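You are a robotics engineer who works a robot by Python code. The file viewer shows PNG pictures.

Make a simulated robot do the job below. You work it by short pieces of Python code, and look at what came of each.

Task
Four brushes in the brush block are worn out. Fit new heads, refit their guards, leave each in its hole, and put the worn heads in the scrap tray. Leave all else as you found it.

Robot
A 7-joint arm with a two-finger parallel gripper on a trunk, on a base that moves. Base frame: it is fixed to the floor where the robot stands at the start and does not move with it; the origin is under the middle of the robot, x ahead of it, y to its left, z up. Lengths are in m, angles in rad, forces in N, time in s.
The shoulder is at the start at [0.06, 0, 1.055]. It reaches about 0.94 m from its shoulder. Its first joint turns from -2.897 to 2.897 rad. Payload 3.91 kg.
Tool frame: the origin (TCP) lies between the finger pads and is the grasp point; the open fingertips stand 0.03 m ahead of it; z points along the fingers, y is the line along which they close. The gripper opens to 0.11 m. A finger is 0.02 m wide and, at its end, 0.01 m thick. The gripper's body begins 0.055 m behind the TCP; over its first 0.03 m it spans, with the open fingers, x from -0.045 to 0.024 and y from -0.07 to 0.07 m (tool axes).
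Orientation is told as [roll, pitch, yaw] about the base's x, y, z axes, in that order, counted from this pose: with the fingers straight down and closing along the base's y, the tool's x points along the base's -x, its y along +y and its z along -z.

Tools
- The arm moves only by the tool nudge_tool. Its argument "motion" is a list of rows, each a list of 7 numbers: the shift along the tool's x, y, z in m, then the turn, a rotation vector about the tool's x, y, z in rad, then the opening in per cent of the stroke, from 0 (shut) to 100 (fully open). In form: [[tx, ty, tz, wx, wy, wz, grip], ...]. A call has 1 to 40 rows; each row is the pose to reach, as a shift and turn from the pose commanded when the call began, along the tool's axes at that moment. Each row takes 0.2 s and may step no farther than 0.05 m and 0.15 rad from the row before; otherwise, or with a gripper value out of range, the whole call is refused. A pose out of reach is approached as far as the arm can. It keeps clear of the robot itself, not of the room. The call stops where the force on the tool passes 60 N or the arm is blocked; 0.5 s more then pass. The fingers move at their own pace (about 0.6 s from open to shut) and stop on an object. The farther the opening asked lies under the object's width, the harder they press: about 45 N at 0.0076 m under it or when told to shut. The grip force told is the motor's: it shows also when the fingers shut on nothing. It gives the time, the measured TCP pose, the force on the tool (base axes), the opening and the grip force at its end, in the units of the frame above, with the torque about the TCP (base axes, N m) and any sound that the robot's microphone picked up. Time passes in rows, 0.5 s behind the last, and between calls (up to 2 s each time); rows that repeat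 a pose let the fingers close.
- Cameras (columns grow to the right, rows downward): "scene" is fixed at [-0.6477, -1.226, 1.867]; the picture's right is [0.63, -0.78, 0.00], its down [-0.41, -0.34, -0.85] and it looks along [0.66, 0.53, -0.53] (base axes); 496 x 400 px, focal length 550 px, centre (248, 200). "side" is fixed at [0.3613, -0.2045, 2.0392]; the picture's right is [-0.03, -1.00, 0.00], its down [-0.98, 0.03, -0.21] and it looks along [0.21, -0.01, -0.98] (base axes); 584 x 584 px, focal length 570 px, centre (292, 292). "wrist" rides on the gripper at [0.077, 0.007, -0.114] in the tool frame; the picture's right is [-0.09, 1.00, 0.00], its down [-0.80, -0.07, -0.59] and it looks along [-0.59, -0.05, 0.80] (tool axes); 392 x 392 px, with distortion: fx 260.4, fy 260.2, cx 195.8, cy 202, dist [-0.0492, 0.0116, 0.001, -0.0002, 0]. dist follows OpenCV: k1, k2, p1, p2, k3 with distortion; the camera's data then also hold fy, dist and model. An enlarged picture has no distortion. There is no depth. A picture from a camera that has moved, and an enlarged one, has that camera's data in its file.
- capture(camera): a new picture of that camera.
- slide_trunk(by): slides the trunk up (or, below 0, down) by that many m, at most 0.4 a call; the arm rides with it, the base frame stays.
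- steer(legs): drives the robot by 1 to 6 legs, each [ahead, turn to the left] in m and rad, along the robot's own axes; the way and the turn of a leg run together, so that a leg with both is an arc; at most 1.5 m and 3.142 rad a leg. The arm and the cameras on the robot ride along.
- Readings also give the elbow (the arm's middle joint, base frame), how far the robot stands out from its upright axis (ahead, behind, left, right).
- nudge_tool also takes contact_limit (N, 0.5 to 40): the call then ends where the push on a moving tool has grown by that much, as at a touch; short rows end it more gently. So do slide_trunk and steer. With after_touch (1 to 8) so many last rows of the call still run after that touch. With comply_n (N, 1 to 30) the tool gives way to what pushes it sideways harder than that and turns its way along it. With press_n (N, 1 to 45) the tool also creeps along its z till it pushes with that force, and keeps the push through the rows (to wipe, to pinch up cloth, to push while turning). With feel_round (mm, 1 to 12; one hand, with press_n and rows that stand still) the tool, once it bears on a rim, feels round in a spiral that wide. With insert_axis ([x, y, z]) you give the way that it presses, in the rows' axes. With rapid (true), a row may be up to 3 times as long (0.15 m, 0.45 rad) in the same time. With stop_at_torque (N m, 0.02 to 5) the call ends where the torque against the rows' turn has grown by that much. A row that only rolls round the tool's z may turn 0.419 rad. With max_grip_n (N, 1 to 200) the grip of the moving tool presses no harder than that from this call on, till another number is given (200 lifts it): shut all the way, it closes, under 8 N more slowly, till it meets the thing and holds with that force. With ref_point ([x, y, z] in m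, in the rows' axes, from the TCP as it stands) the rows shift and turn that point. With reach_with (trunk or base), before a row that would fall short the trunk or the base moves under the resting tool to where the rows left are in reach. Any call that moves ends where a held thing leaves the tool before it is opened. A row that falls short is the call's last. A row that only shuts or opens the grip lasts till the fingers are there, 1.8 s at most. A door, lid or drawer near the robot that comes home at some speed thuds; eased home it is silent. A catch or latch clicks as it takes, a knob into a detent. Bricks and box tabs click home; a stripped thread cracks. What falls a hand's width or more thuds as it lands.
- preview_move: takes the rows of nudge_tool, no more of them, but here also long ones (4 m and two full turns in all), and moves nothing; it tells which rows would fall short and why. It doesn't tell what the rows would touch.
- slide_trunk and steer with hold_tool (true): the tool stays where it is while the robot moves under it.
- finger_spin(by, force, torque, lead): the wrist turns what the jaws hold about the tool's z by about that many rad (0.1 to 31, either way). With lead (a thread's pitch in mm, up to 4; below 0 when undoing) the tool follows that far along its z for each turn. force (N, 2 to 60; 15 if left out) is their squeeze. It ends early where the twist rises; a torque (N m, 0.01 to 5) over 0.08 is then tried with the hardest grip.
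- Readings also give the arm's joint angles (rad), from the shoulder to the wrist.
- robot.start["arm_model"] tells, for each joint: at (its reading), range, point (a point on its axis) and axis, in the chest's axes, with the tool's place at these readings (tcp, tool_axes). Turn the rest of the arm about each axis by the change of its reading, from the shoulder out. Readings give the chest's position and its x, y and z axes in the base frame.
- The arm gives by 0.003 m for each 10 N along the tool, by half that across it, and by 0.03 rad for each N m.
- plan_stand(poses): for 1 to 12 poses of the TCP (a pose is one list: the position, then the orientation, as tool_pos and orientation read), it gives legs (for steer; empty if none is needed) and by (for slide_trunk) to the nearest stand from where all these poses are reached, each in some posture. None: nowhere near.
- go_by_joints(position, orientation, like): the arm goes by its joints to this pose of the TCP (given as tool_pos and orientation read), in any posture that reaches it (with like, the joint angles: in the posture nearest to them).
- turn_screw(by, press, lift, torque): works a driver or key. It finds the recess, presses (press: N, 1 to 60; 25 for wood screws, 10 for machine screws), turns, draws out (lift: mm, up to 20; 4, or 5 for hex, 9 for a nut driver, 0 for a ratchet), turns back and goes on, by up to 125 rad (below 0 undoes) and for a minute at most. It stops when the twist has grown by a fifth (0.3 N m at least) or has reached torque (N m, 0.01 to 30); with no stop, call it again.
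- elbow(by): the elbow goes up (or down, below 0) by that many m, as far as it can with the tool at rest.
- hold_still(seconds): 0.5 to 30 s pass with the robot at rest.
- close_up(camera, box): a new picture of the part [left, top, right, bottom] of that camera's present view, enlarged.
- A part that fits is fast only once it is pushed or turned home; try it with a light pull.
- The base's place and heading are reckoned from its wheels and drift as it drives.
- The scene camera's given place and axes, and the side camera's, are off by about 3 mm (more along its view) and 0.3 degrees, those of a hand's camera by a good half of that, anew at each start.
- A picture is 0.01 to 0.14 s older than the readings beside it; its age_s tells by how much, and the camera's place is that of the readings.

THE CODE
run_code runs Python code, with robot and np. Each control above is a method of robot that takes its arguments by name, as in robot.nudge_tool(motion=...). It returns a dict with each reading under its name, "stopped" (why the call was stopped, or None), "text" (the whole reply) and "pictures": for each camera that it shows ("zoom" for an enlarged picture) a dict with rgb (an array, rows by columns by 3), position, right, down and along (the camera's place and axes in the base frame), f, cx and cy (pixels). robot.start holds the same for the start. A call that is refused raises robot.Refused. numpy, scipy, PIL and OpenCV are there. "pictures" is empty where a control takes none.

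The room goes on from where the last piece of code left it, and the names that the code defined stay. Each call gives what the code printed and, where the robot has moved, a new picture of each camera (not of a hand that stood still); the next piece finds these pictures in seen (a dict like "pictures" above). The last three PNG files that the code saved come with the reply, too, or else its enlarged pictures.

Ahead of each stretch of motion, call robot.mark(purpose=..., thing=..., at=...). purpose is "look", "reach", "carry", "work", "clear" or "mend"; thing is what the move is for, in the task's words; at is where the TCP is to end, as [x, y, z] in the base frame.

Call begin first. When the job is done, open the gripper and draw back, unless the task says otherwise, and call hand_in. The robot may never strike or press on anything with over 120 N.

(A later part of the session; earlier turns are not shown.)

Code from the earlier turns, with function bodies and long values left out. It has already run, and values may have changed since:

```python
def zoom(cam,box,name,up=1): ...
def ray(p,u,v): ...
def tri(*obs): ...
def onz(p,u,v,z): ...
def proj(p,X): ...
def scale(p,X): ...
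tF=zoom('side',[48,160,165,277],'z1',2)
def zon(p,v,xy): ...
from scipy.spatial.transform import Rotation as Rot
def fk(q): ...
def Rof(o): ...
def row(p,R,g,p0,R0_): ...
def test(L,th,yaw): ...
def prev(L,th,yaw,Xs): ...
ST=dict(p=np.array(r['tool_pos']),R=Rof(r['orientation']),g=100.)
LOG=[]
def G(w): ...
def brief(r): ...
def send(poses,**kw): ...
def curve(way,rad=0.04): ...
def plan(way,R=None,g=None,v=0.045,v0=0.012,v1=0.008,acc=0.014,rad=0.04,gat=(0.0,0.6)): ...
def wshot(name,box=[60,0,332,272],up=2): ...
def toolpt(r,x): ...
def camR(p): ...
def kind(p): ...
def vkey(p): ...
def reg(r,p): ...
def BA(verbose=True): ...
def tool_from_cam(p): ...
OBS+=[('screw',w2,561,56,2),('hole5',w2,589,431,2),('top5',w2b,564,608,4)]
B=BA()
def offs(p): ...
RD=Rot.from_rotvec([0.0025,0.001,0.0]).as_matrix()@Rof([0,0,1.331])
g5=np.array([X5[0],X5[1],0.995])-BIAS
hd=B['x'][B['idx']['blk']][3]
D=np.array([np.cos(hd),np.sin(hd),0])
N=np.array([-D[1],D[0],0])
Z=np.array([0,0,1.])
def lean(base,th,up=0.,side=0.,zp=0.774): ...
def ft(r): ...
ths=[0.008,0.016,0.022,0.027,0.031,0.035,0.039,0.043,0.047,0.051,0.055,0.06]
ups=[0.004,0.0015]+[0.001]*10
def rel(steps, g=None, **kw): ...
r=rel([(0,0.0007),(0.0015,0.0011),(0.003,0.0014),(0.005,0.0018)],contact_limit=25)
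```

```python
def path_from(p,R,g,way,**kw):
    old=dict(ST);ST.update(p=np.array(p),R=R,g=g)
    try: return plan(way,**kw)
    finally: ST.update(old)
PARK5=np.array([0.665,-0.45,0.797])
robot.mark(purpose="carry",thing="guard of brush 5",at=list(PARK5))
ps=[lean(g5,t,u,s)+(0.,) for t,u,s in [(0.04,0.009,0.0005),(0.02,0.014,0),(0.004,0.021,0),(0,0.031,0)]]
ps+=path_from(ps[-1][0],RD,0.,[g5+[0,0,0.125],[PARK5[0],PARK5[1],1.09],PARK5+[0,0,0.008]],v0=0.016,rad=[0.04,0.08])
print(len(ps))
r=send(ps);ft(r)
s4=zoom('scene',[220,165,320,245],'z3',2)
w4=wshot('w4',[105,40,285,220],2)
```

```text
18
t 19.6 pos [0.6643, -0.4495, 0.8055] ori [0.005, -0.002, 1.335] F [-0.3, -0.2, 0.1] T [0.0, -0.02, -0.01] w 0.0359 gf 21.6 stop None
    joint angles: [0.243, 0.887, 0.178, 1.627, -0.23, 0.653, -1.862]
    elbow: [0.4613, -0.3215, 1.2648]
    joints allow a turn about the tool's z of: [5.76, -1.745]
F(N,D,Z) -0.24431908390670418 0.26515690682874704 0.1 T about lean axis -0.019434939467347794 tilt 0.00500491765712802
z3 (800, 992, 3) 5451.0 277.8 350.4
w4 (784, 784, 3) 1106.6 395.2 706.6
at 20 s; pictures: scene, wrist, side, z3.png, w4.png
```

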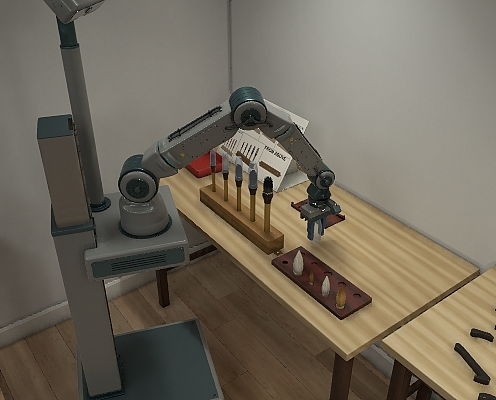

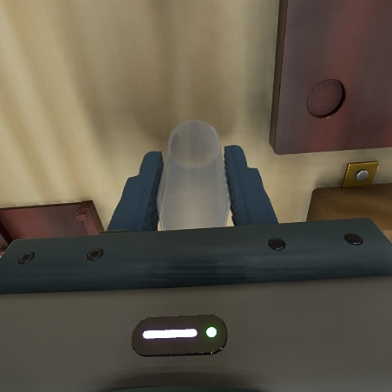

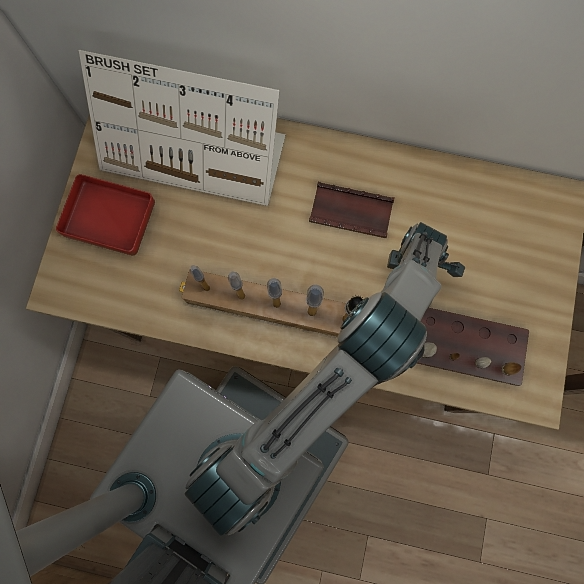

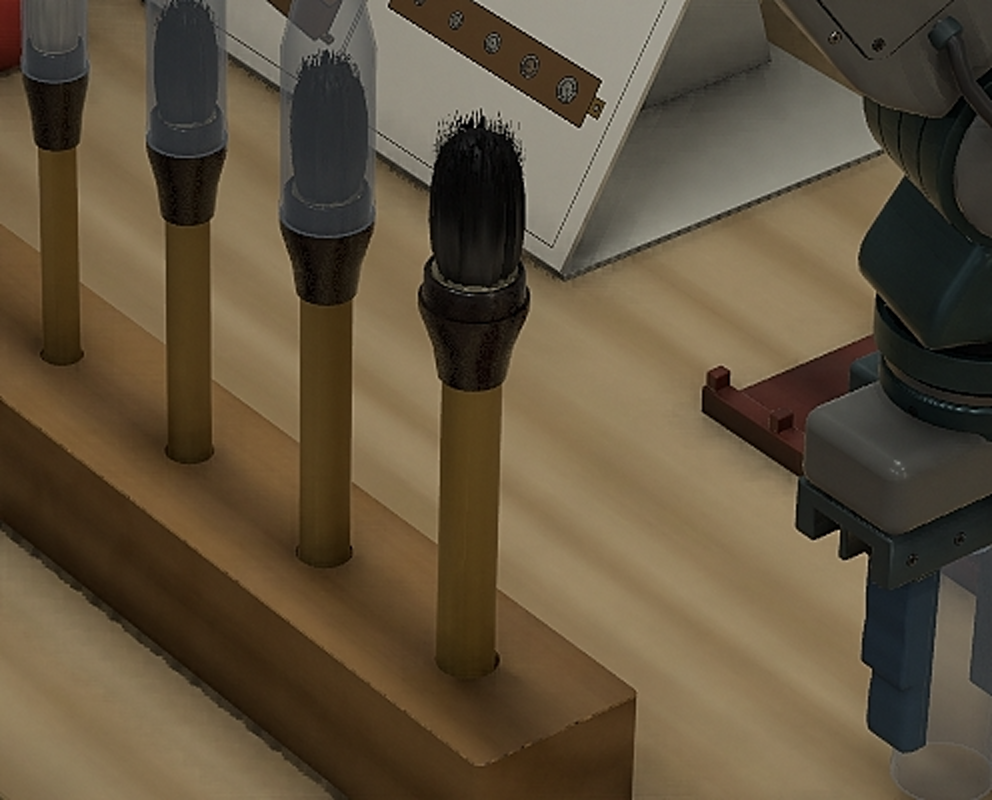

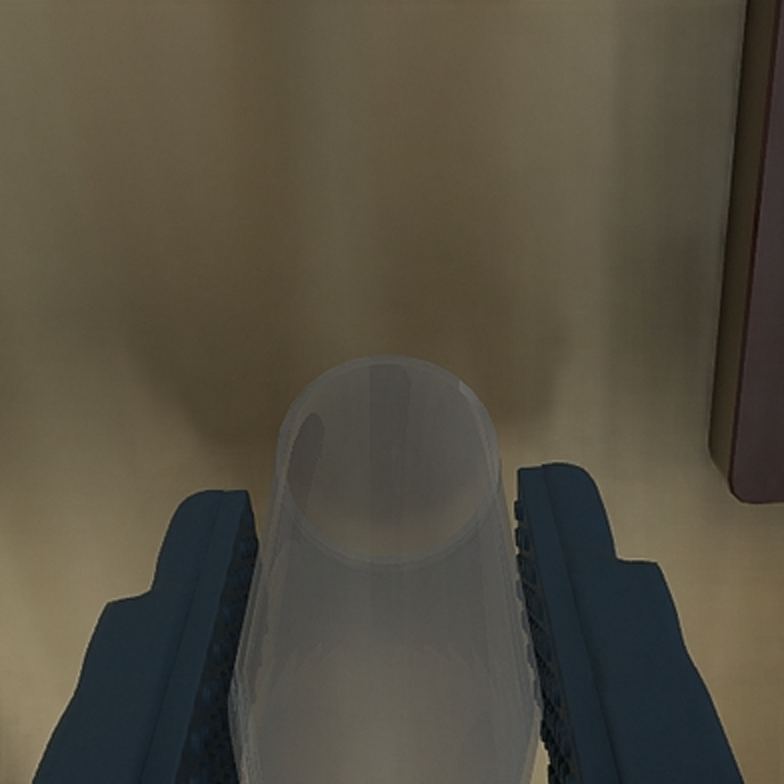

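```python
def sync(r,kp=0.4,kr=0.7):
    # fold the reading into the belief about the commanded pose
    ST['p']=ST['p']+kp*(np.array(r['tool_pos'])-ST['p'])
    ST['R']=Rot.from_rotvec(kr*Rot.from_matrix(Rof(r['orientation'])@ST['R'].T).as_rotvec()).as_matrix()@ST['R']
RD=Rof([0,0,1.332])
sync(r,0.6,0.8)
PARK5[:2]=ST['p'][:2]
r=send([(np.array([PARK5[0],PARK5[1],z]),RD,0.) for z in (0.801,0.798,0.796,0.794,0.792)],contact_limit=2)
```

```text
t 21.2 pos [0.6657, -0.4486, 0.7946] ori [0.006, -0.002, 1.325] F [-0.4, 0.0, 0.1] T [-0.04, -0.01, 0.01] w 0.0359 gf 21.7 stop stopped in row 5: the force on the tool changed by as much as was asked; the commanded pose now lies on the row's line, as far along as the tool got
    joint angles: [0.239, 0.906, 0.173, 1.623, -0.232, 0.637, -1.852]
    elbow: [0.4634, -0.3238, 1.2592]
    joints allow a turn about the tool's z of: [5.76, -1.745]
    stopped in row 5: the force on the tool changed by as much as was asked; the commanded pose now lies on the row's line, as far along as the tool got
at 21 s; pictures: scene, wrist, side
```

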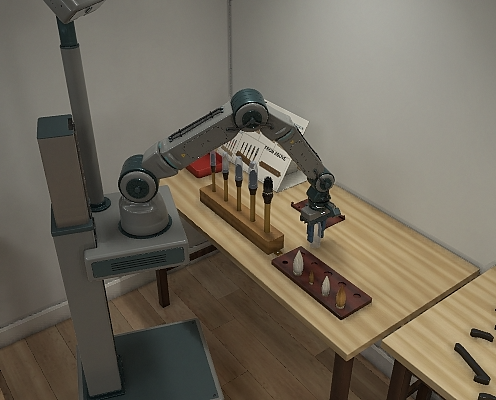

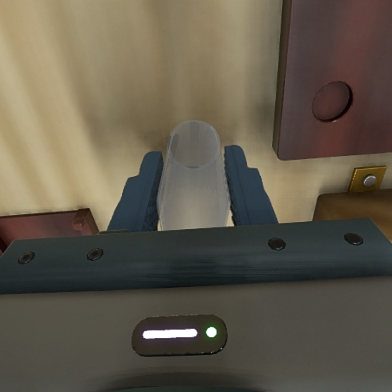

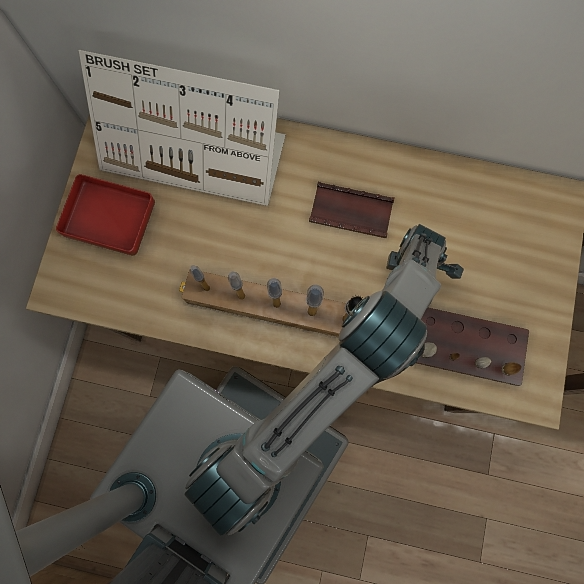

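```python
def send(poses,**kw):
    p0,Rs=ST['p'].copy(),ST['R'].copy()
    rows=[row(p,R,g,p0,Rs) for p,R,g in poses]
    r=robot.nudge_tool(motion=[[float(a) for a in x] for x in rows],**kw)
    ST['p'],ST['R'],ST['g']=np.array(poses[-1][0],float),poses[-1][1],poses[-1][2]
    m=np.array(r['tool_pos'])
    if r['stopped'] and "row's line" in r['stopped']:
        best=None;L=[(p0,Rs)]+[(np.array(p),R) for p,R,g in poses]
        for (a,Ra),(b,Rb) in zip(L[:-1],L[1:]):
            t=np.clip((m-a)@(b-a)/max((b-a)@(b-a),1e-12),0,1);q=a+t*(b-a);e=np.linalg.norm(q-m)
            if best is None or e<best[0]: best=(e,q,Ra@Rot.from_rotvec(t*Rot.from_matrix(Ra.T@Rb).as_rotvec()).as_matrix())
        ST['p'],ST['R']=best[1],best[2]
    elif r['stopped'] or 'press_n' in kw or 'comply_n' in kw:
        ST['p'],ST['R']=m,Rof(r['orientation'])
    ST['r']=r;LOG.append((r,ST['p'].copy(),ST['R'].copy()));brief(r)
    print('    err',(m-ST['p'])*1e3,Rot.from_matrix(Rof(r['orientation'])@ST['R'].T).as_rotvec()*1e3)
    return r
PARK5[2]=0.7946
ST['p']=PARK5.copy();ST['R']=RD
w5=wshot('w5',[270,50,392,200],2);reg(r,w5)
w5g=wshot('w5g',[125,100,265,240],2)
print(proj(B['fix'](w5),B['pt']('rkb0')),proj(B['fix'](w5),B['pt']('screw')))
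F5=B['pt']('hole5').copy()
print('ferrule pred',proj(B['fix'](s4),[F5[0],F5[1],0.938]))
h5=np.array([F5[0],F5[1],0.985])
robot.mark(purpose="clear",thing="guard of brush 5",at=list(PARK5+[0,0,0.08]))
r=send([(PARK5,RD,G(0.052))])
robot.mark(purpose="reach",thing="worn head of brush 5",at=list(h5))
ps=plan([[PARK5[0],PARK5[1],0.90],[PARK5[0]-0.02,PARK5[1]+0.02,1.075],[h5[0],h5[1],1.075],h5],rad=[0.03,0.06,0.04],v0=0.015)
print(len(ps))
r=send(ps)
w6=wshot('w6',[115,10,275,230],2);reg(r,w6)
s6=zoom('scene',[228,150,328,250],'z3',2)
```

```text
w5 (784, 784, 3) 1304.2 -280.8 793.8
w5g (784, 784, 3) 1441.4 396.2 572.0
[402.9991 298.4735] [592.1546 692.1017]
ferrule pred [475.7768 297.3821]
t 21.5 pos [0.6658, -0.4486, 0.7944] ori [0.006, -0.002, 1.325] F [-0.3, -0.3, -0.9] T [-0.02, 0.03, 0.04] w 0.0524 gf 0.0 stop None
    mean force: [0.11, -0.28, -0.26]
    joint angles: [0.239, 0.906, 0.173, 1.623, -0.232, 0.637, -1.852]
    elbow: [0.4634, -0.3238, 1.2592]
    joints allow a turn about the tool's z of: [5.76, -1.745]
    err [ 1.22  1.1  -0.2 ] [ 3.3812  5.3449 -6.994 ]
14
t 24.8 pos [0.5612, -0.3232, 0.985] ori [0.002, 0.0, 1.325] F [0.5, 0.4, 0.8] T [-0.02, 0.0, 0.04] w 0.0524 gf 0.1 stop None
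    joint angles: [0.312, 0.246, 0.309, 2.138, -0.106, 0.773, -1.845]
    elbow: [0.3294, -0.1864, 1.415]
    joints allow a turn about the tool's z of: [6.109, -2.094]
    err [-0.4643 -0.1983 -0.    ] [ 0.4799  1.9416 -7.    ]
w6 (784, 784, 3) 902.0 394.6 686.2
z3 (800, 992, 3) 4396.0 256.0 400.0
at 25 s; pictures: scene, wrist, side, w5g.png, w6.png, z3.png
```

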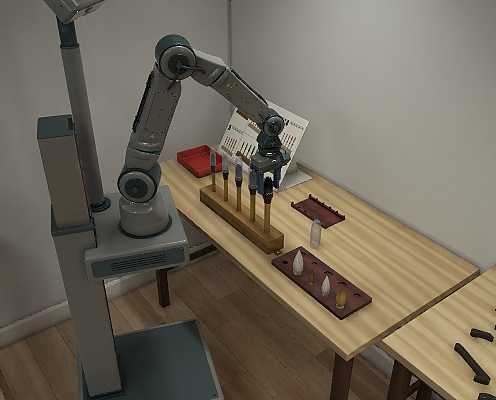

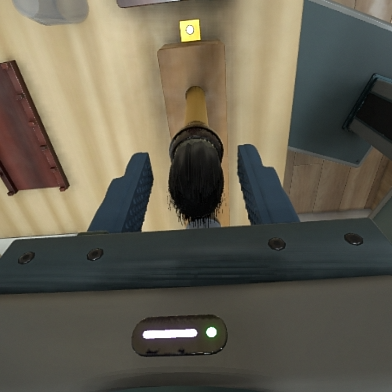

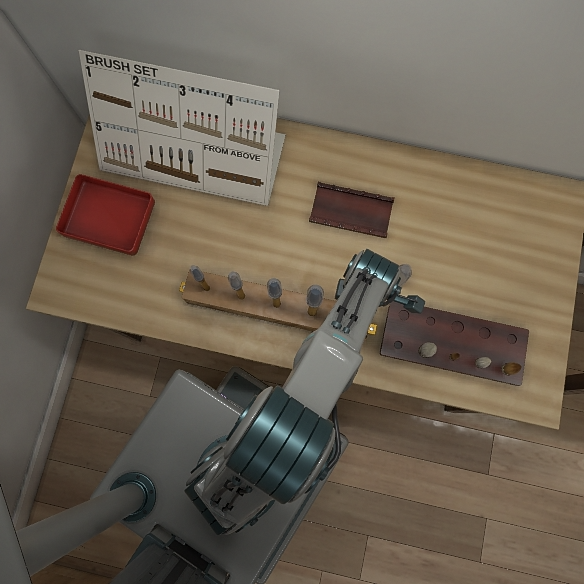

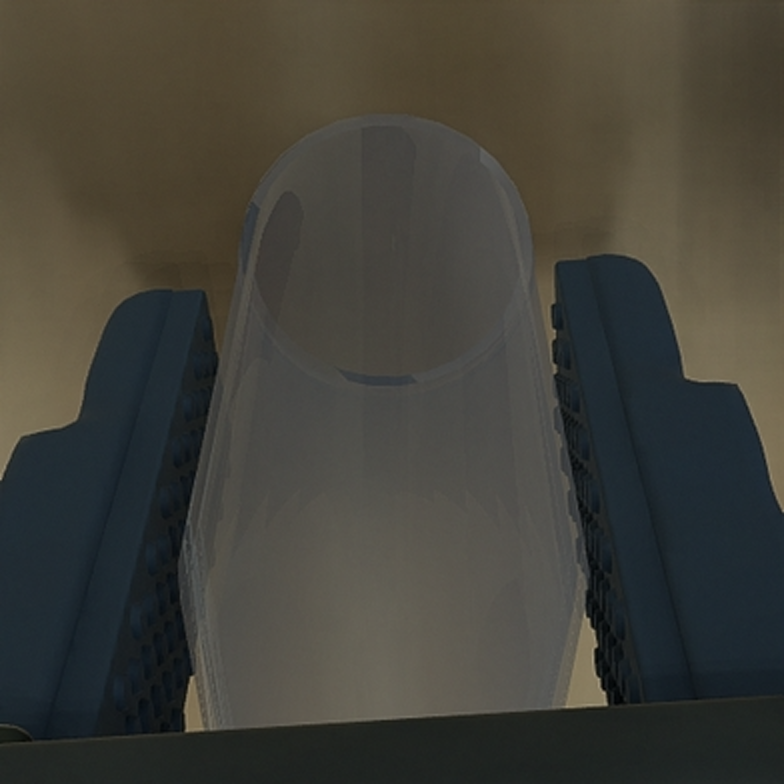

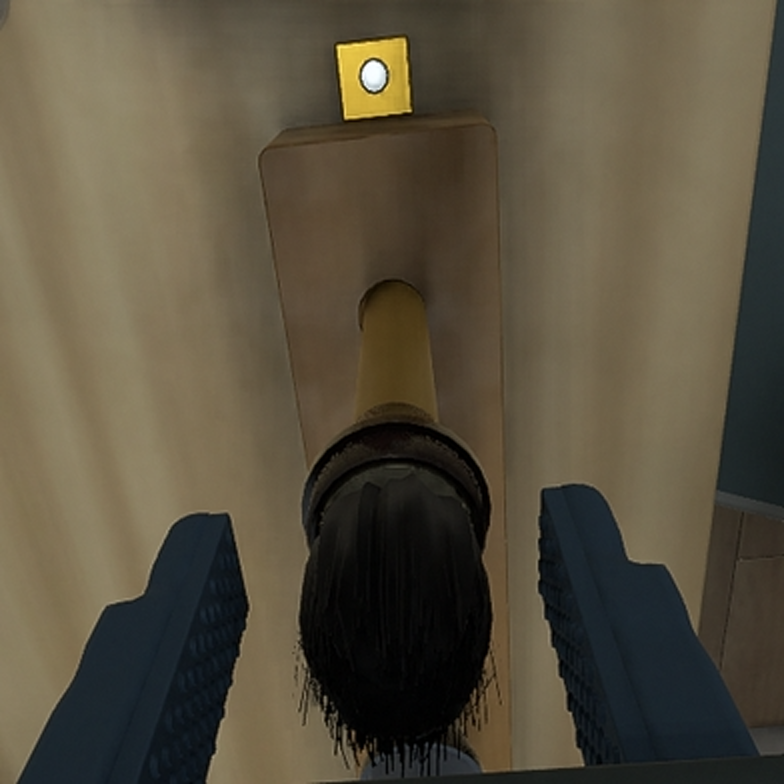

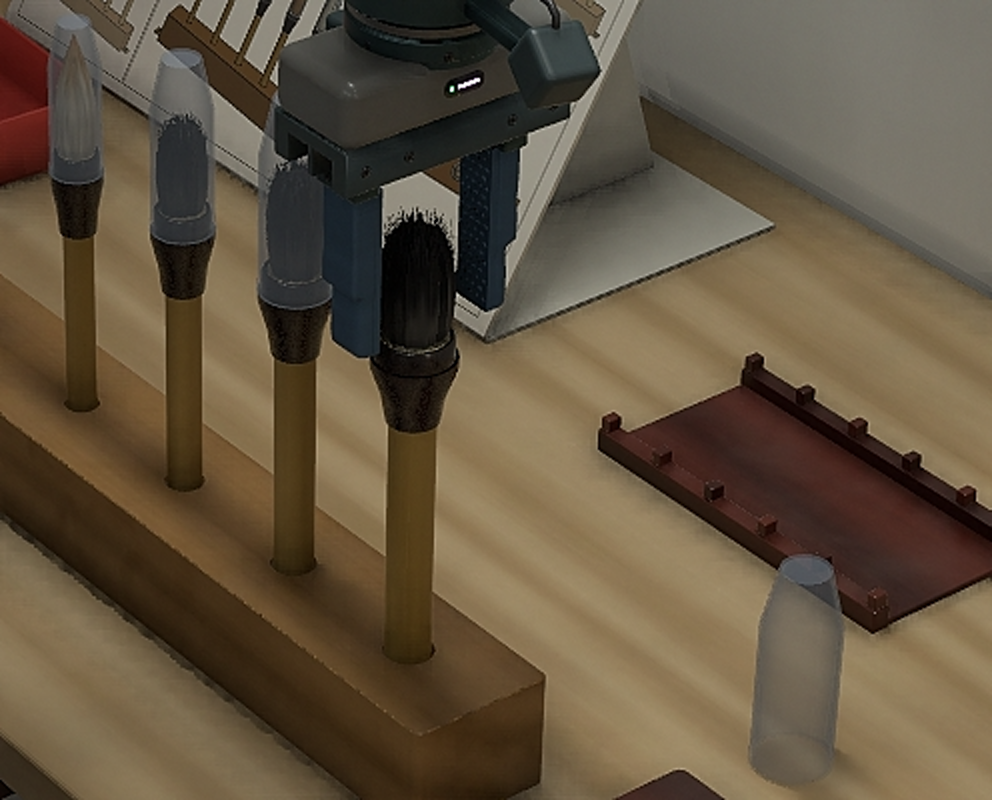

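```python
OBS+=[('screw',w6,373.5,75,1.5)]
robot.mark(purpose="work",thing="worn head of brush 5",at=list(lean(h5,0.052,0.006,0.0018)[0]))
r=send([(h5,RD,0.)],max_grip_n=30)
seq=[(0.02,0.0004,0),(0.04,0.0008,0),(0.052,0.001,0.0003),(0.052,0.0025,0.001),(0.052,0.004,0.0014),(0.052,0.006,0.0018)]
r=send([lean(h5,t,u,s)+(0.,) for t,u,s in seq],contact_limit=25);ft(r)
s7=zoom('scene',[228,160,310,226],'z3',2)
w7=wshot('w7',[125,100,265,240],2)
```

```text
t 26.2 pos [0.5615, -0.3229, 0.9849] ori [0.002, 0.0, 1.325] F [0.4, 0.6, -0.5] T [0.0, 0.02, -0.04] w 0.0265 gf 26.0 stop None
    mean force: [-0.05, 0.14, 0.25]
    joint angles: [0.312, 0.246, 0.309, 2.138, -0.106, 0.773, -1.843]
    elbow: [0.3294, -0.1864, 1.415]
    joints allow a turn about the tool's z of: [6.109, -2.094]
    err [-0.1643  0.1017 -0.1   ] [ 0.4799  1.9416 -7.    ]
t 27.8 pos [0.5746, -0.3262, 0.9906] ori [0.053, -0.005, 1.325] F [-2.3, 0.3, -1.6] T [0.04, 0.13, 0.02] w 0.0265 gf 26.1 stop None
    joint angles: [0.288, 0.284, 0.307, 2.065, -0.129, 0.86, -1.813]
    elbow: [0.3405, -0.1907, 1.412]
    joints allow a turn about the tool's z of: [5.934, -2.094]
    heard: pop
    err [ 0.2287 -0.1119 -0.0131] [ 5.1203 -0.2354 -6.9982]
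F(N,D,Z) -2.3058255509002654 0.2513335011801794 -1.6 T about lean axis 0.1357681081584632 tilt 0.05293612963505009
z3 (800, 992, 3) 6647.6 242.0 484.6
w7 (784, 784, 3) 1441.4 396.2 572.0
at 28 s; pictures: scene, wrist, side, z3.png, w7.png
```

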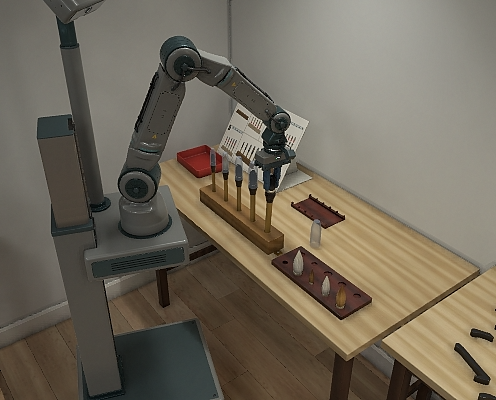

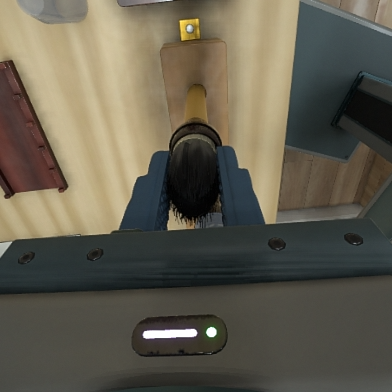

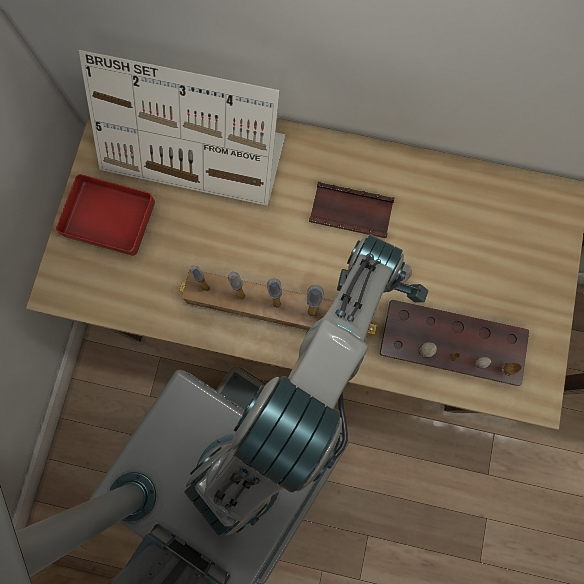

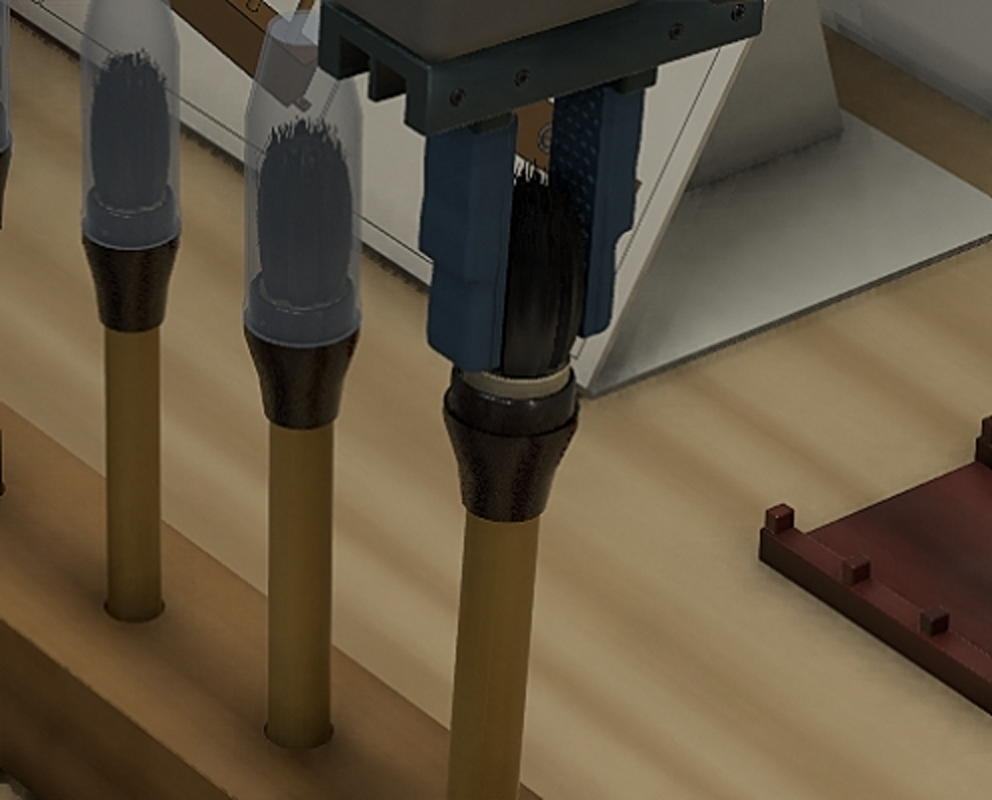

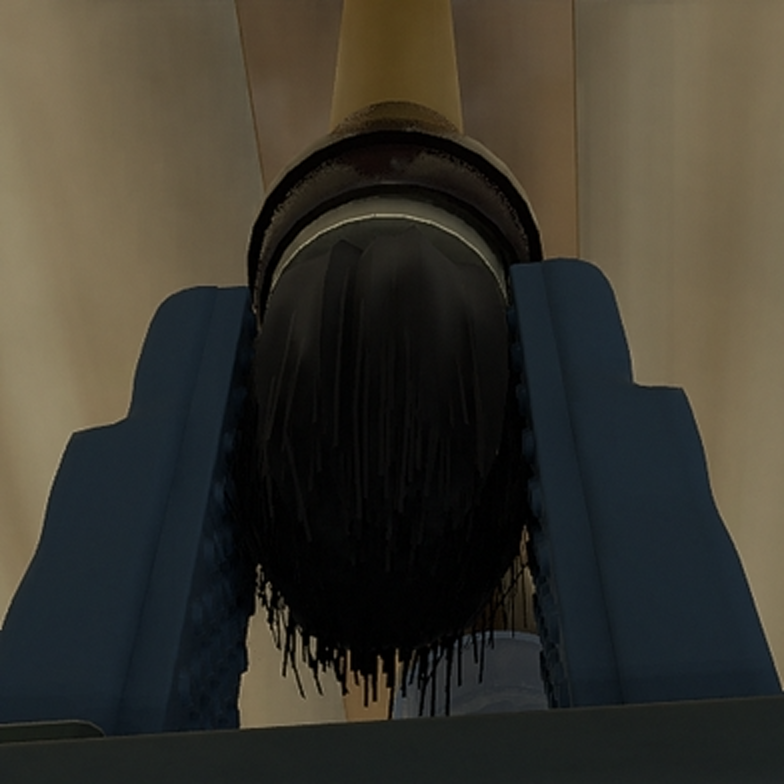

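```python
tFf=B['fix'](tF)
cs=np.array([onz(tFf,u,v,0.775) for u,v in [(305,140),(1035,335),(835,925),(72,705)]])
TC=cs.mean(0);print(cs,TC)
TS={5:TC-0.015*N-0.05*D,4:TC-0.015*N-0.012*D,3:TC-0.015*N+0.024*D,1:TC-0.015*N+0.055*D}
t5=np.array([TS[5][0],TS[5][1],0.80])
robot.mark(purpose="carry",thing="worn head of brush 5",at=list(t5-[0,0,0.01]))
ps=[lean(h5,t,u,s)+(0.,) for t,u,s in [(0.035,0.0065,0),(0.012,0.007,0),(0,0.008,0),(0,0.016,0)]]
mid=h5-0.36*D+0.075*N
ps+=path_from(ps[-1][0],RD,0.,[h5+[0,0,0.115],[mid[0],mid[1],1.08],[t5[0],t5[1],0.92],t5],v0=0.016,rad=[0.045,0.1,0.06])
print(len(ps))
r=send(ps)
s8=zoom('scene',[228,160,310,226],'z3',2)
w8=wshot('w8',[85,20,305,240],2)
t8=zoom('side',[310,255,407,352],'z1',2)
```

```text
[[0.923  0.3009 0.775 ]
 [0.8711 0.1255 0.775 ]
 [0.7274 0.1663 0.775 ]
 [0.7832 0.3463 0.775 ]] [0.8262 0.2347 0.775 ]
27
t 33.7 pos [0.8275, 0.2873, 0.8014] ori [0.001, -0.004, 1.327] F [0.5, -0.5, 0.8] T [-0.02, -0.01, 0.03] w 0.0265 gf 26.1 stop None
    joint angles: [-0.99, 1.278, 0.442, 0.831, -0.471, 1.107, -0.562]
    elbow: [0.5782, 0.0676, 1.1315]
    joints allow a turn about the tool's z of: [4.014, -2.618]
    err [4.0799 0.4299 1.4   ] [ 4.1231  0.0152 -4.998 ]
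z3 (800, 992, 3) 6647.6 242.0 484.6
w8 (784, 784, 3) 899.6 394.4 650.4
z1 (1168, 1168, 3) 6867.2 -216.8 445.6
at 34 s; pictures: scene, wrist, side, z3.png, w8.png, z1.png
```

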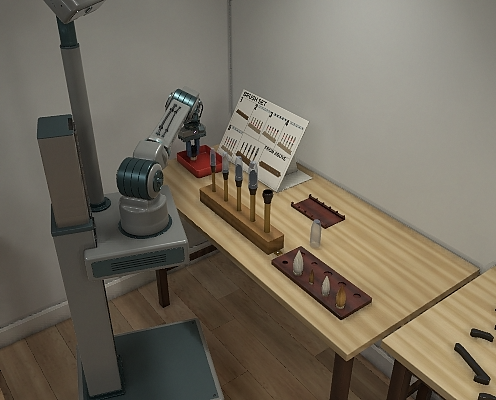

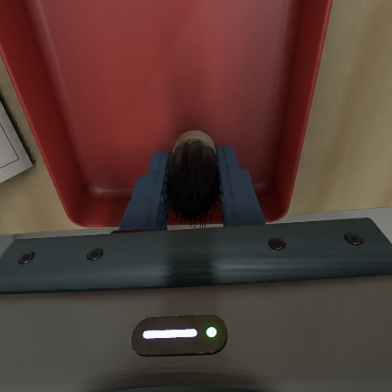

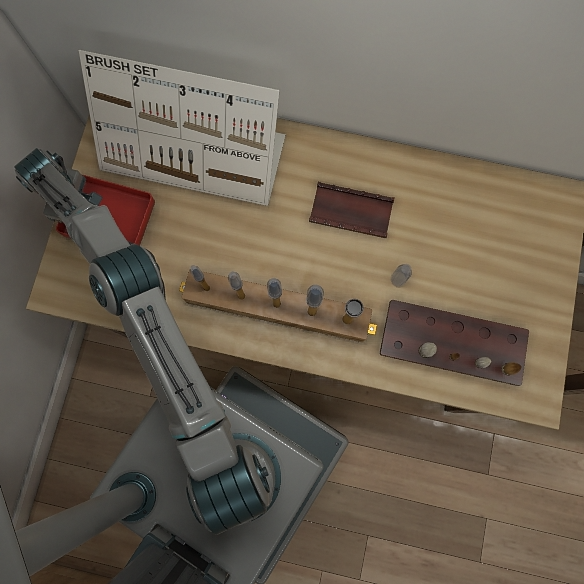

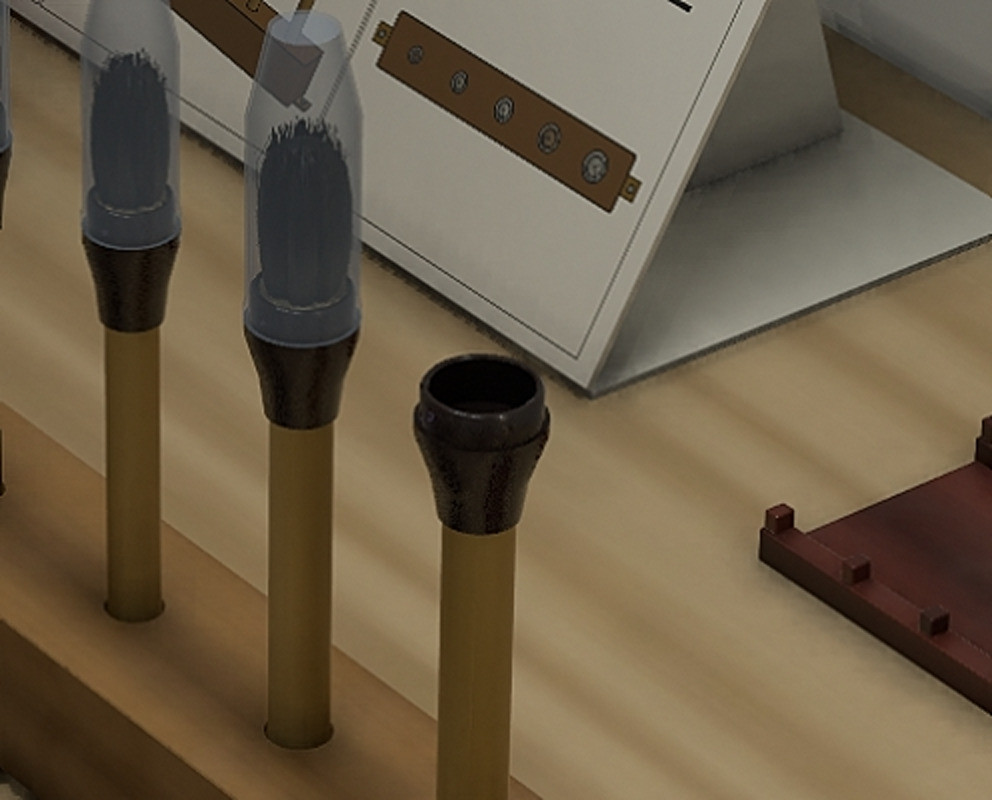

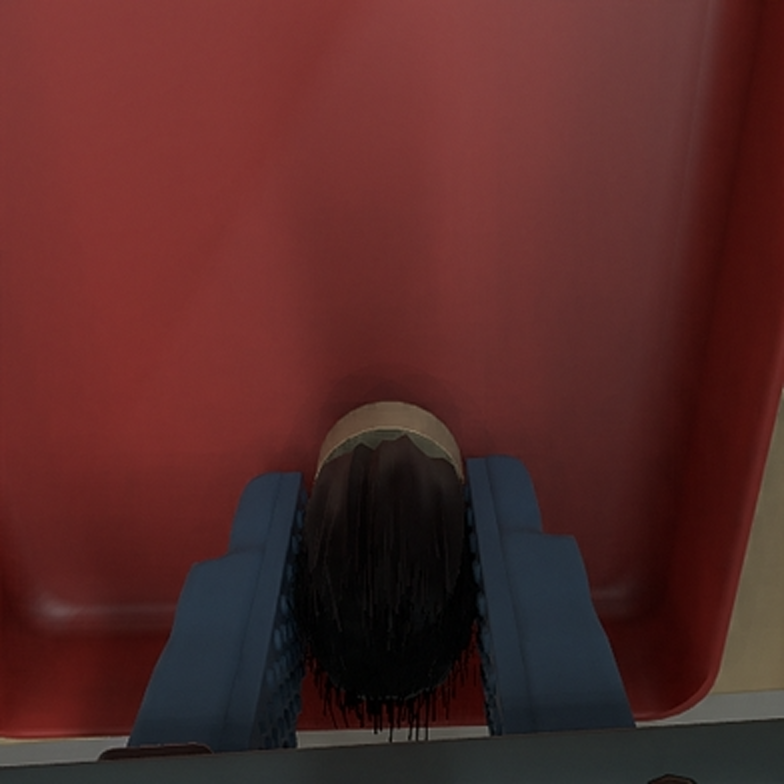

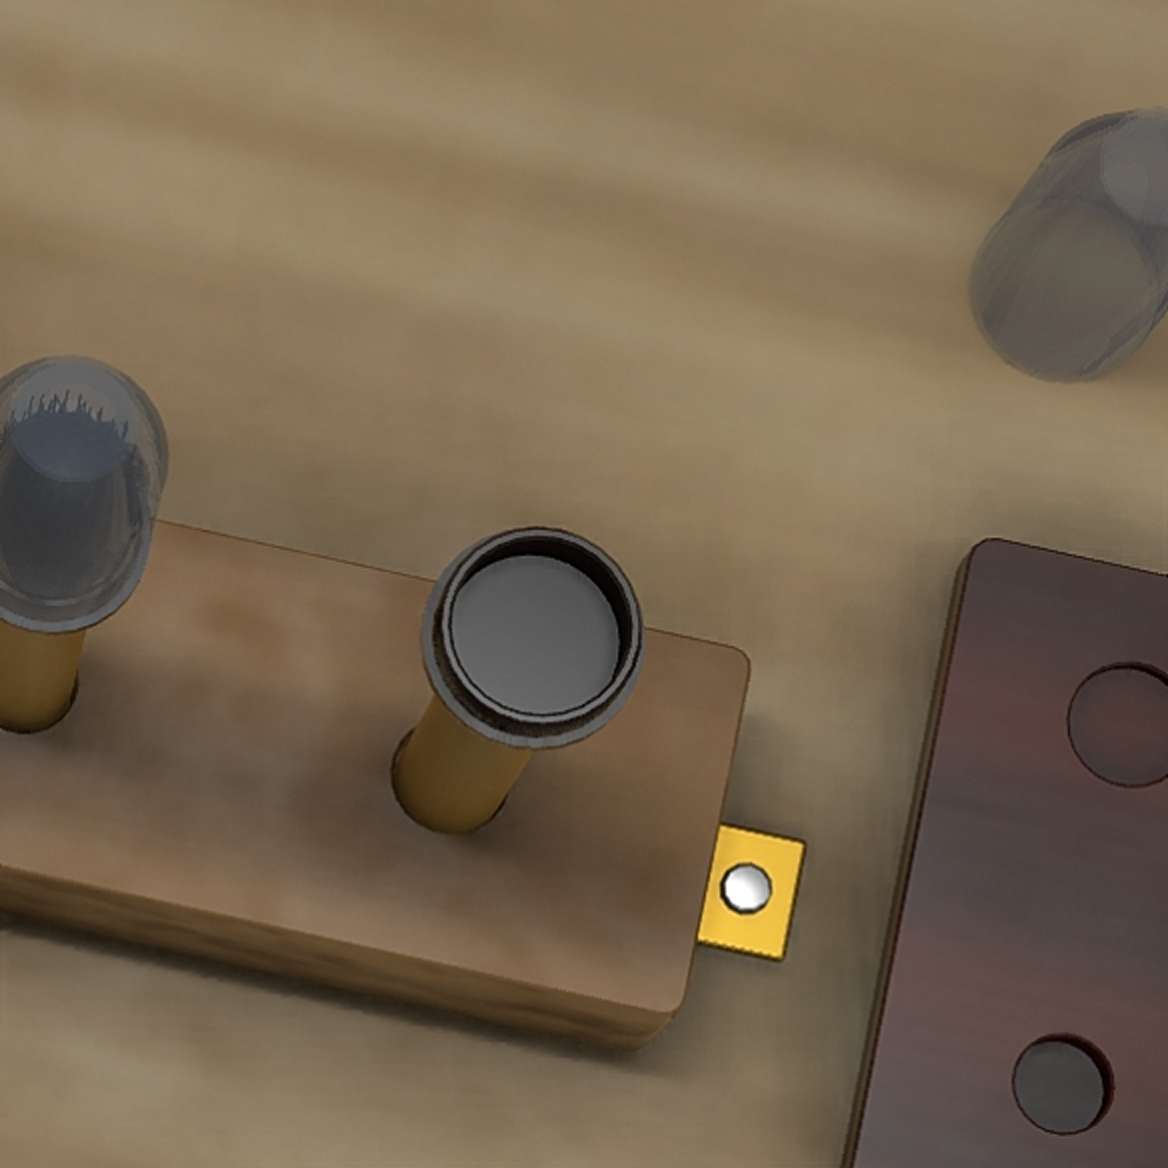

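```python
def skew(v): return np.array([[0,-v[2],v[1]],[v[2],0,-v[0]],[-v[1],v[0],0]])
KR=np.diag([.0006**2]*3+[.002**2]*3)
def kf_step(x,Pm,d,meas,extra=None):
    Fm=np.eye(6);Fm[:3,3:]=-skew(d);x=Fm@x;Pm=Fm@Pm@Fm.T+np.diag([.0001**2]*3+[.0001**2]*3)
    if extra is not None: Pm=Pm+extra
    if meas is not None:
        K=Pm@np.linalg.inv(Pm+KR);x=x+K@(meas-x);Pm=(np.eye(6)-K)@Pm
    return x,Pm
x=np.zeros(6);KP=np.diag([.002**2]*3+[.01**2]*3);last=None
for e in LOG:
    if not isinstance(e,tuple): continue
    rr,p,R=e
    meas=np.r_[np.array(rr['tool_pos'])-p,Rot.from_matrix(Rof(rr['orientation'])@R.T).as_rotvec()]
    x,KP=kf_step(x,KP,p-(p if last is None else last),meas);last=p;print(meas*1e3,x*1e3)
def fold(x):
    ST['p']=ST['p']+x[:3];ST['R']=Rot.from_rotvec(x[3:]).as_matrix()@ST['R']
fold(x);ST['P']=KP
def send(poses,**kw):
    p0,Rs=ST['p'].copy(),ST['R'].copy()
    rows=[row(p,R,g,p0,Rs) for p,R,g in poses]
    r=robot.nudge_tool(motion=[[float(a) for a in x] for x in rows],**kw)
    ST['p'],ST['R'],ST['g']=np.array(poses[-1][0],float),poses[-1][1],poses[-1][2]
    m=np.array(r['tool_pos']);extra=None
    if r['stopped'] and "row's line" in r['stopped'] and 'after_touch' not in kw:
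        best=None;L=[(p0,Rs)]+[(np.array(p),R) for p,R,g in poses]
        for (a,Ra),(b,Rb) in zip(L[:-1],L[1:]):
            t=np.clip((m-a)@(b-a)/max((b-a)@(b-a),1e-12),0,1);q=a+t*(b-a);e=np.linalg.norm(q-m)
            if best is None or e<best[0]: best=(e,q,Ra@Rot.from_rotvec(t*Rot.from_matrix(Ra.T@Rb).as_rotvec()).as_matrix(),(b-a)/max(np.linalg.norm(b-a),1e-9))
        ST['p'],ST['R']=best[1],best[2];extra=np.zeros((6,6));extra[:3,:3]=np.outer(best[3],best[3])*.002**2
    elif r['stopped'] or 'press_n' in kw or 'comply_n' in kw:
        ST['p']=m;extra=np.diag([.003**2]*3+[.003**2]*3)
    meas=np.r_[m-ST['p'],Rot.from_matrix(Rof(r['orientation'])@ST['R'].T).as_rotvec()]
    free=np.linalg.norm(r['wrist_force'])<2.0
    x,ST['P']=kf_step(np.zeros(6),ST['P'],ST['p']-p0,meas if free else None,extra);fold(x)
    ST['r']=r;LOG.append((r,ST['p'].copy(),ST['R'].copy()));brief(r)
    print('    err',meas*1e3,'belief',ST['p'])
    return r
q=ST['p'].copy()
r=send([(np.array([q[0],q[1],z]),RD,0.) for z in (0.797,0.793,0.790,0.787,0.784)],contact_limit=2)
```

```text
[ 1.22    1.1    -0.2     3.3812  5.3449 -6.994 ] [ 1.1195  1.0094 -0.1835  3.2511  5.1393 -6.725 ]
[-0.4643 -0.1983 -0.      0.4799  1.9416 -7.    ] [ 0.9106  0.4734  0.1749  2.4659  2.0478 -5.5364]
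[-0.1643  0.1017 -0.1     0.4799  1.9416 -7.    ] [ 0.5374  0.389   0.0493  1.9432  1.7609 -5.7803]
[ 0.2287 -0.1119 -0.0131  5.1203 -0.2354 -6.9982] [ 0.4307  0.1577  0.026   2.7315  1.2344 -6.0833]
[ 4.0799  0.4299  1.4     4.1231  0.0152 -4.998 ] [ 3.8344 -0.4628  1.5713  3.0158  1.0234 -5.7823]
t 35.0 pos [0.8278, 0.2873, 0.7941] ori [-0.007, 0.002, 1.333] F [0.7, 0.3, 0.8] T [0.03, -0.04, 0.0] w 0.0265 gf 26.1 stop stopped in row 4: the force on the tool changed by as much as was asked; the commanded pose now lies on the row's line, as far along as the tool got
    joint angles: [-0.997, 1.292, 0.435, 0.824, -0.478, 1.098, -0.565]
    elbow: [0.5801, 0.0737, 1.1272]
    joints allow a turn about the tool's z of: [4.014, -2.618]
    stopped in row 4: the force on the tool changed by as much as was asked; the commanded pose now lies on the row's line, as far along as the tool got
    err [ 0.5455  0.8926  0.     -3.5958 -6.3301  1.007 ] belief [0.8274 0.2866 0.7941]
at 35 s; pictures: scene, wrist, side
```

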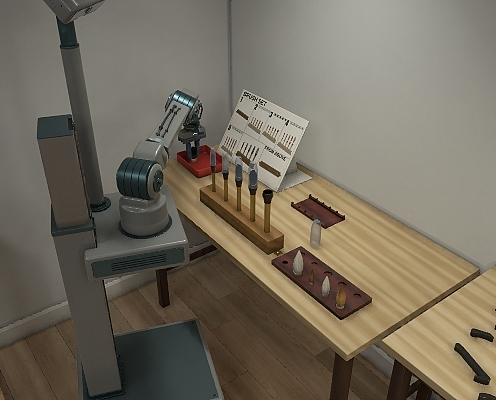

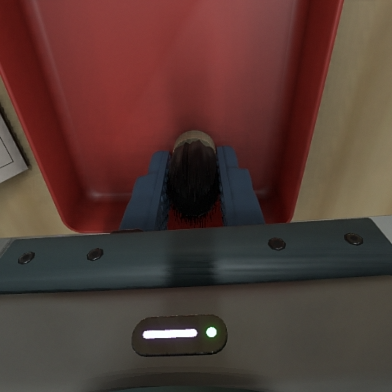

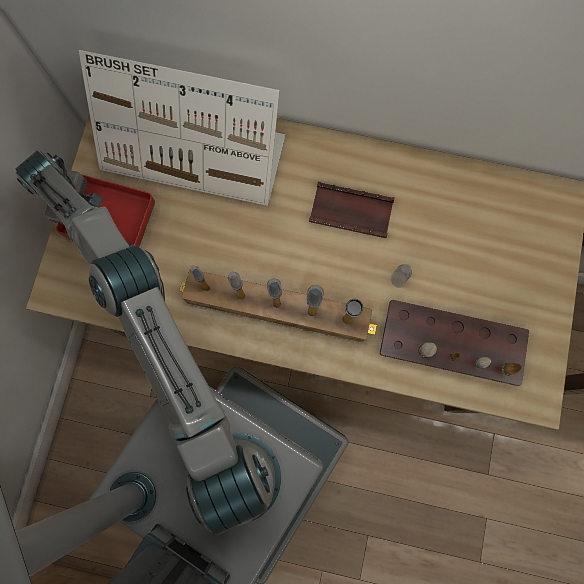

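```python
KR=np.diag([.0006**2]*3+[.004**2]*3)
fer5=tri((B['fix'](t8),540,626),(B['fix'](s8),482.5,388));print('ferrule5',fer5)
X=B['pt']('tip5');n5=np.array([X[0],X[1],0.795])
q=ST['p'].copy()
robot.mark(purpose="clear",thing="worn head of brush 5",at=list(q+[0,0,0.08]))
r=send([(q,ST['R'],G(0.046))])
robot.mark(purpose="reach",thing="new head for brush 5",at=list(n5))
m1=q+0.22*D-0.06*N;m2=n5-0.10*D+0.01*N
ps=plan([q+[0,0,0.14],[m1[0],m1[1],1.075],[m2[0],m2[1],1.085],[n5[0],n5[1],0.97],n5],R=RD,g=G(0.05),rad=[0.07,0.08,0.08,0.06],v0=0.015,v=0.048)
print(len(ps));print(np.array([[(p-F5)@D,(p-F5)@N,p[2]] for p,_,_ in ps]))
```

```text
ferrule5 (array([ 0.5611, -0.3232,  0.9483]), [0.0003, 0.0003])
t 35.5 pos [0.8254, 0.2862, 0.7917] ori [-0.007, 0.002, 1.333] F [-0.5, 0.2, 1.2] T [-0.01, 0.02, 0.01] w 0.0455 gf 0.2 stop None
    mean force: [0.09, 0.46, 0.08]
    joint angles: [-0.995, 1.29, 0.435, 0.833, -0.478, 1.093, -0.564]
    elbow: [0.5805, 0.071, 1.1287]
    joints allow a turn about the tool's z of: [4.014, -2.618]
    err [-2.0183 -0.3698 -2.3997 -3.1957 -5.267   0.8922] belief [0.8269 0.2865 0.7929]
29
[[-0.6549  0.1139  0.8077]
 [-0.655   0.114   0.8361]
 [-0.6543  0.114   0.8783]
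 [-0.6419  0.1107  0.9234]
 [-0.6131  0.1029  0.9595]
 [-0.5751  0.0926  0.9853]
 [-0.5364  0.082   1.0101]
 [-0.4977  0.0715  1.0348]
 [-0.4568  0.0615  1.0559]
 [-0.4127  0.0527  1.0698]
 [-0.3666  0.0454  1.0761]
 [-0.3199  0.0393  1.0772]
 [-0.2732  0.0331  1.0781]
 [-0.2265  0.027   1.079 ]
 [-0.1797  0.0208  1.0799]
 [-0.133   0.0147  1.0808]
 [-0.0863  0.0086  1.0817]
 [-0.0396  0.0024  1.0826]
 [ 0.0072 -0.0037  1.0835]
 [ 0.0536 -0.0096  1.0791]
 [ 0.097  -0.0149  1.062 ]
 [ 0.1335 -0.0188  1.0327]
 [ 0.1632 -0.0218  0.9963]
 [ 0.1825 -0.0238  0.9536]
 [ 0.1883 -0.0243  0.9069]
 [ 0.1883 -0.0243  0.8598]
 [ 0.1883 -0.0243  0.8245]
 [ 0.1883 -0.0243  0.8029]
 [ 0.1883 -0.0243  0.795 ]]
at 36 s; pictures: scene, wrist, side
```

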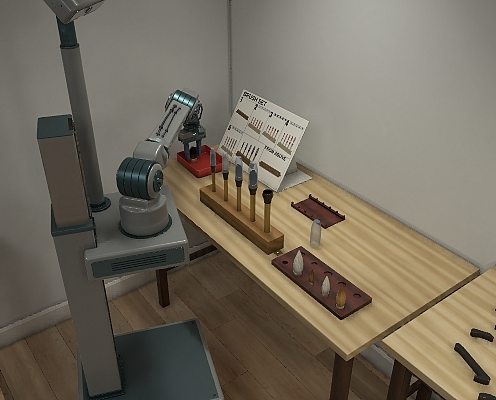

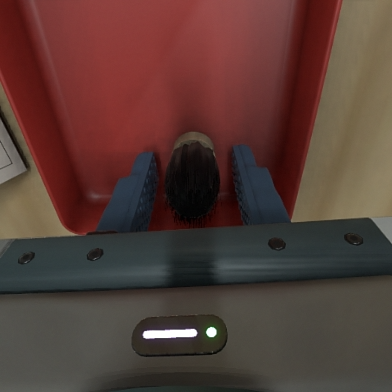

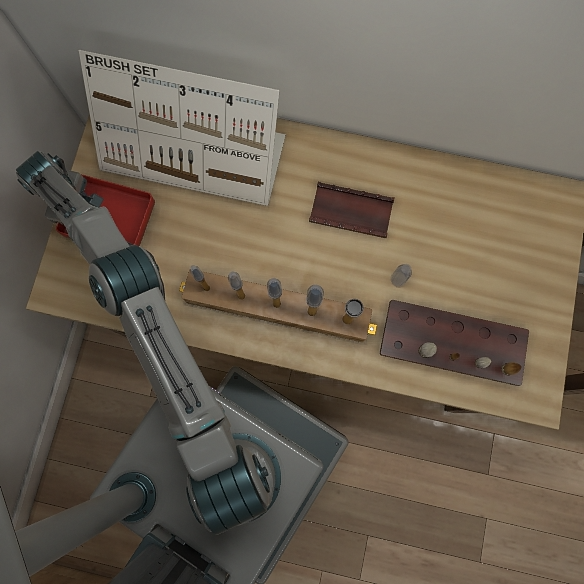

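```python
ST['P']=ST['P']+np.diag([.0015**2]*3+[0]*3)
ps=plan([q+[0,0,0.14],[m1[0],m1[1],1.075],[m2[0],m2[1],1.085],[n5[0],n5[1],0.97],n5+[0,0,0.045]],R=RD,g=G(0.05),rad=[0.07,0.08,0.08,0.06],v0=0.015,v=0.048)
r=send(ps)
w9=wshot('w9',[95,0,295,200],3);reg(r,w9)
s9=zoom('scene',[260,220,342,286],'z3',2)
for k in ('tip5','tip1','rkf1','rkf2','rk0','rk1'): print(k,proj(B['fix'](w9),B['pt'](k)))
print(tool_from_cam(w9))
```

```text
t 41.8 pos [0.4944, -0.5019, 0.8404] ori [-0.007, 0.0, 1.333] F [0.3, -0.7, 0.9] T [0.0, -0.03, 0.01] w 0.0496 gf 0.0 stop None
    joint angles: [0.487, 0.681, 0.066, 1.925, -0.075, 0.534, -2.288]
    elbow: [0.3689, -0.3249, 1.3246]
    joints allow a turn about the tool's z of: [6.283, -1.571]
    err [ 0.8159 -1.7018  0.4    -1.6523 -6.8022  1.    ] belief [ 0.4943 -0.5017  0.8404]
w9 (1176, 1176, 3) 1476.6 591.9000000000001 1187.1
z3 (800, 992, 3) 6647.6 -145.2 -241.2
tip5 [ 571.4207 1135.7696]
tip1 [510.8628 324.8527]
rkf1 [582.6309 780.8085]
rkf2 [536.3127 262.9104]
rk0 [ 614.9629 1142.323 ]
rk1 [ 93.8424 818.819 ]
(array([ 0.4926, -0.5006,  0.8401]), array([-0.0044,  0.0007,  1.3364]))
at 42 s; pictures: scene, wrist, side, w9.png, z3.png
```

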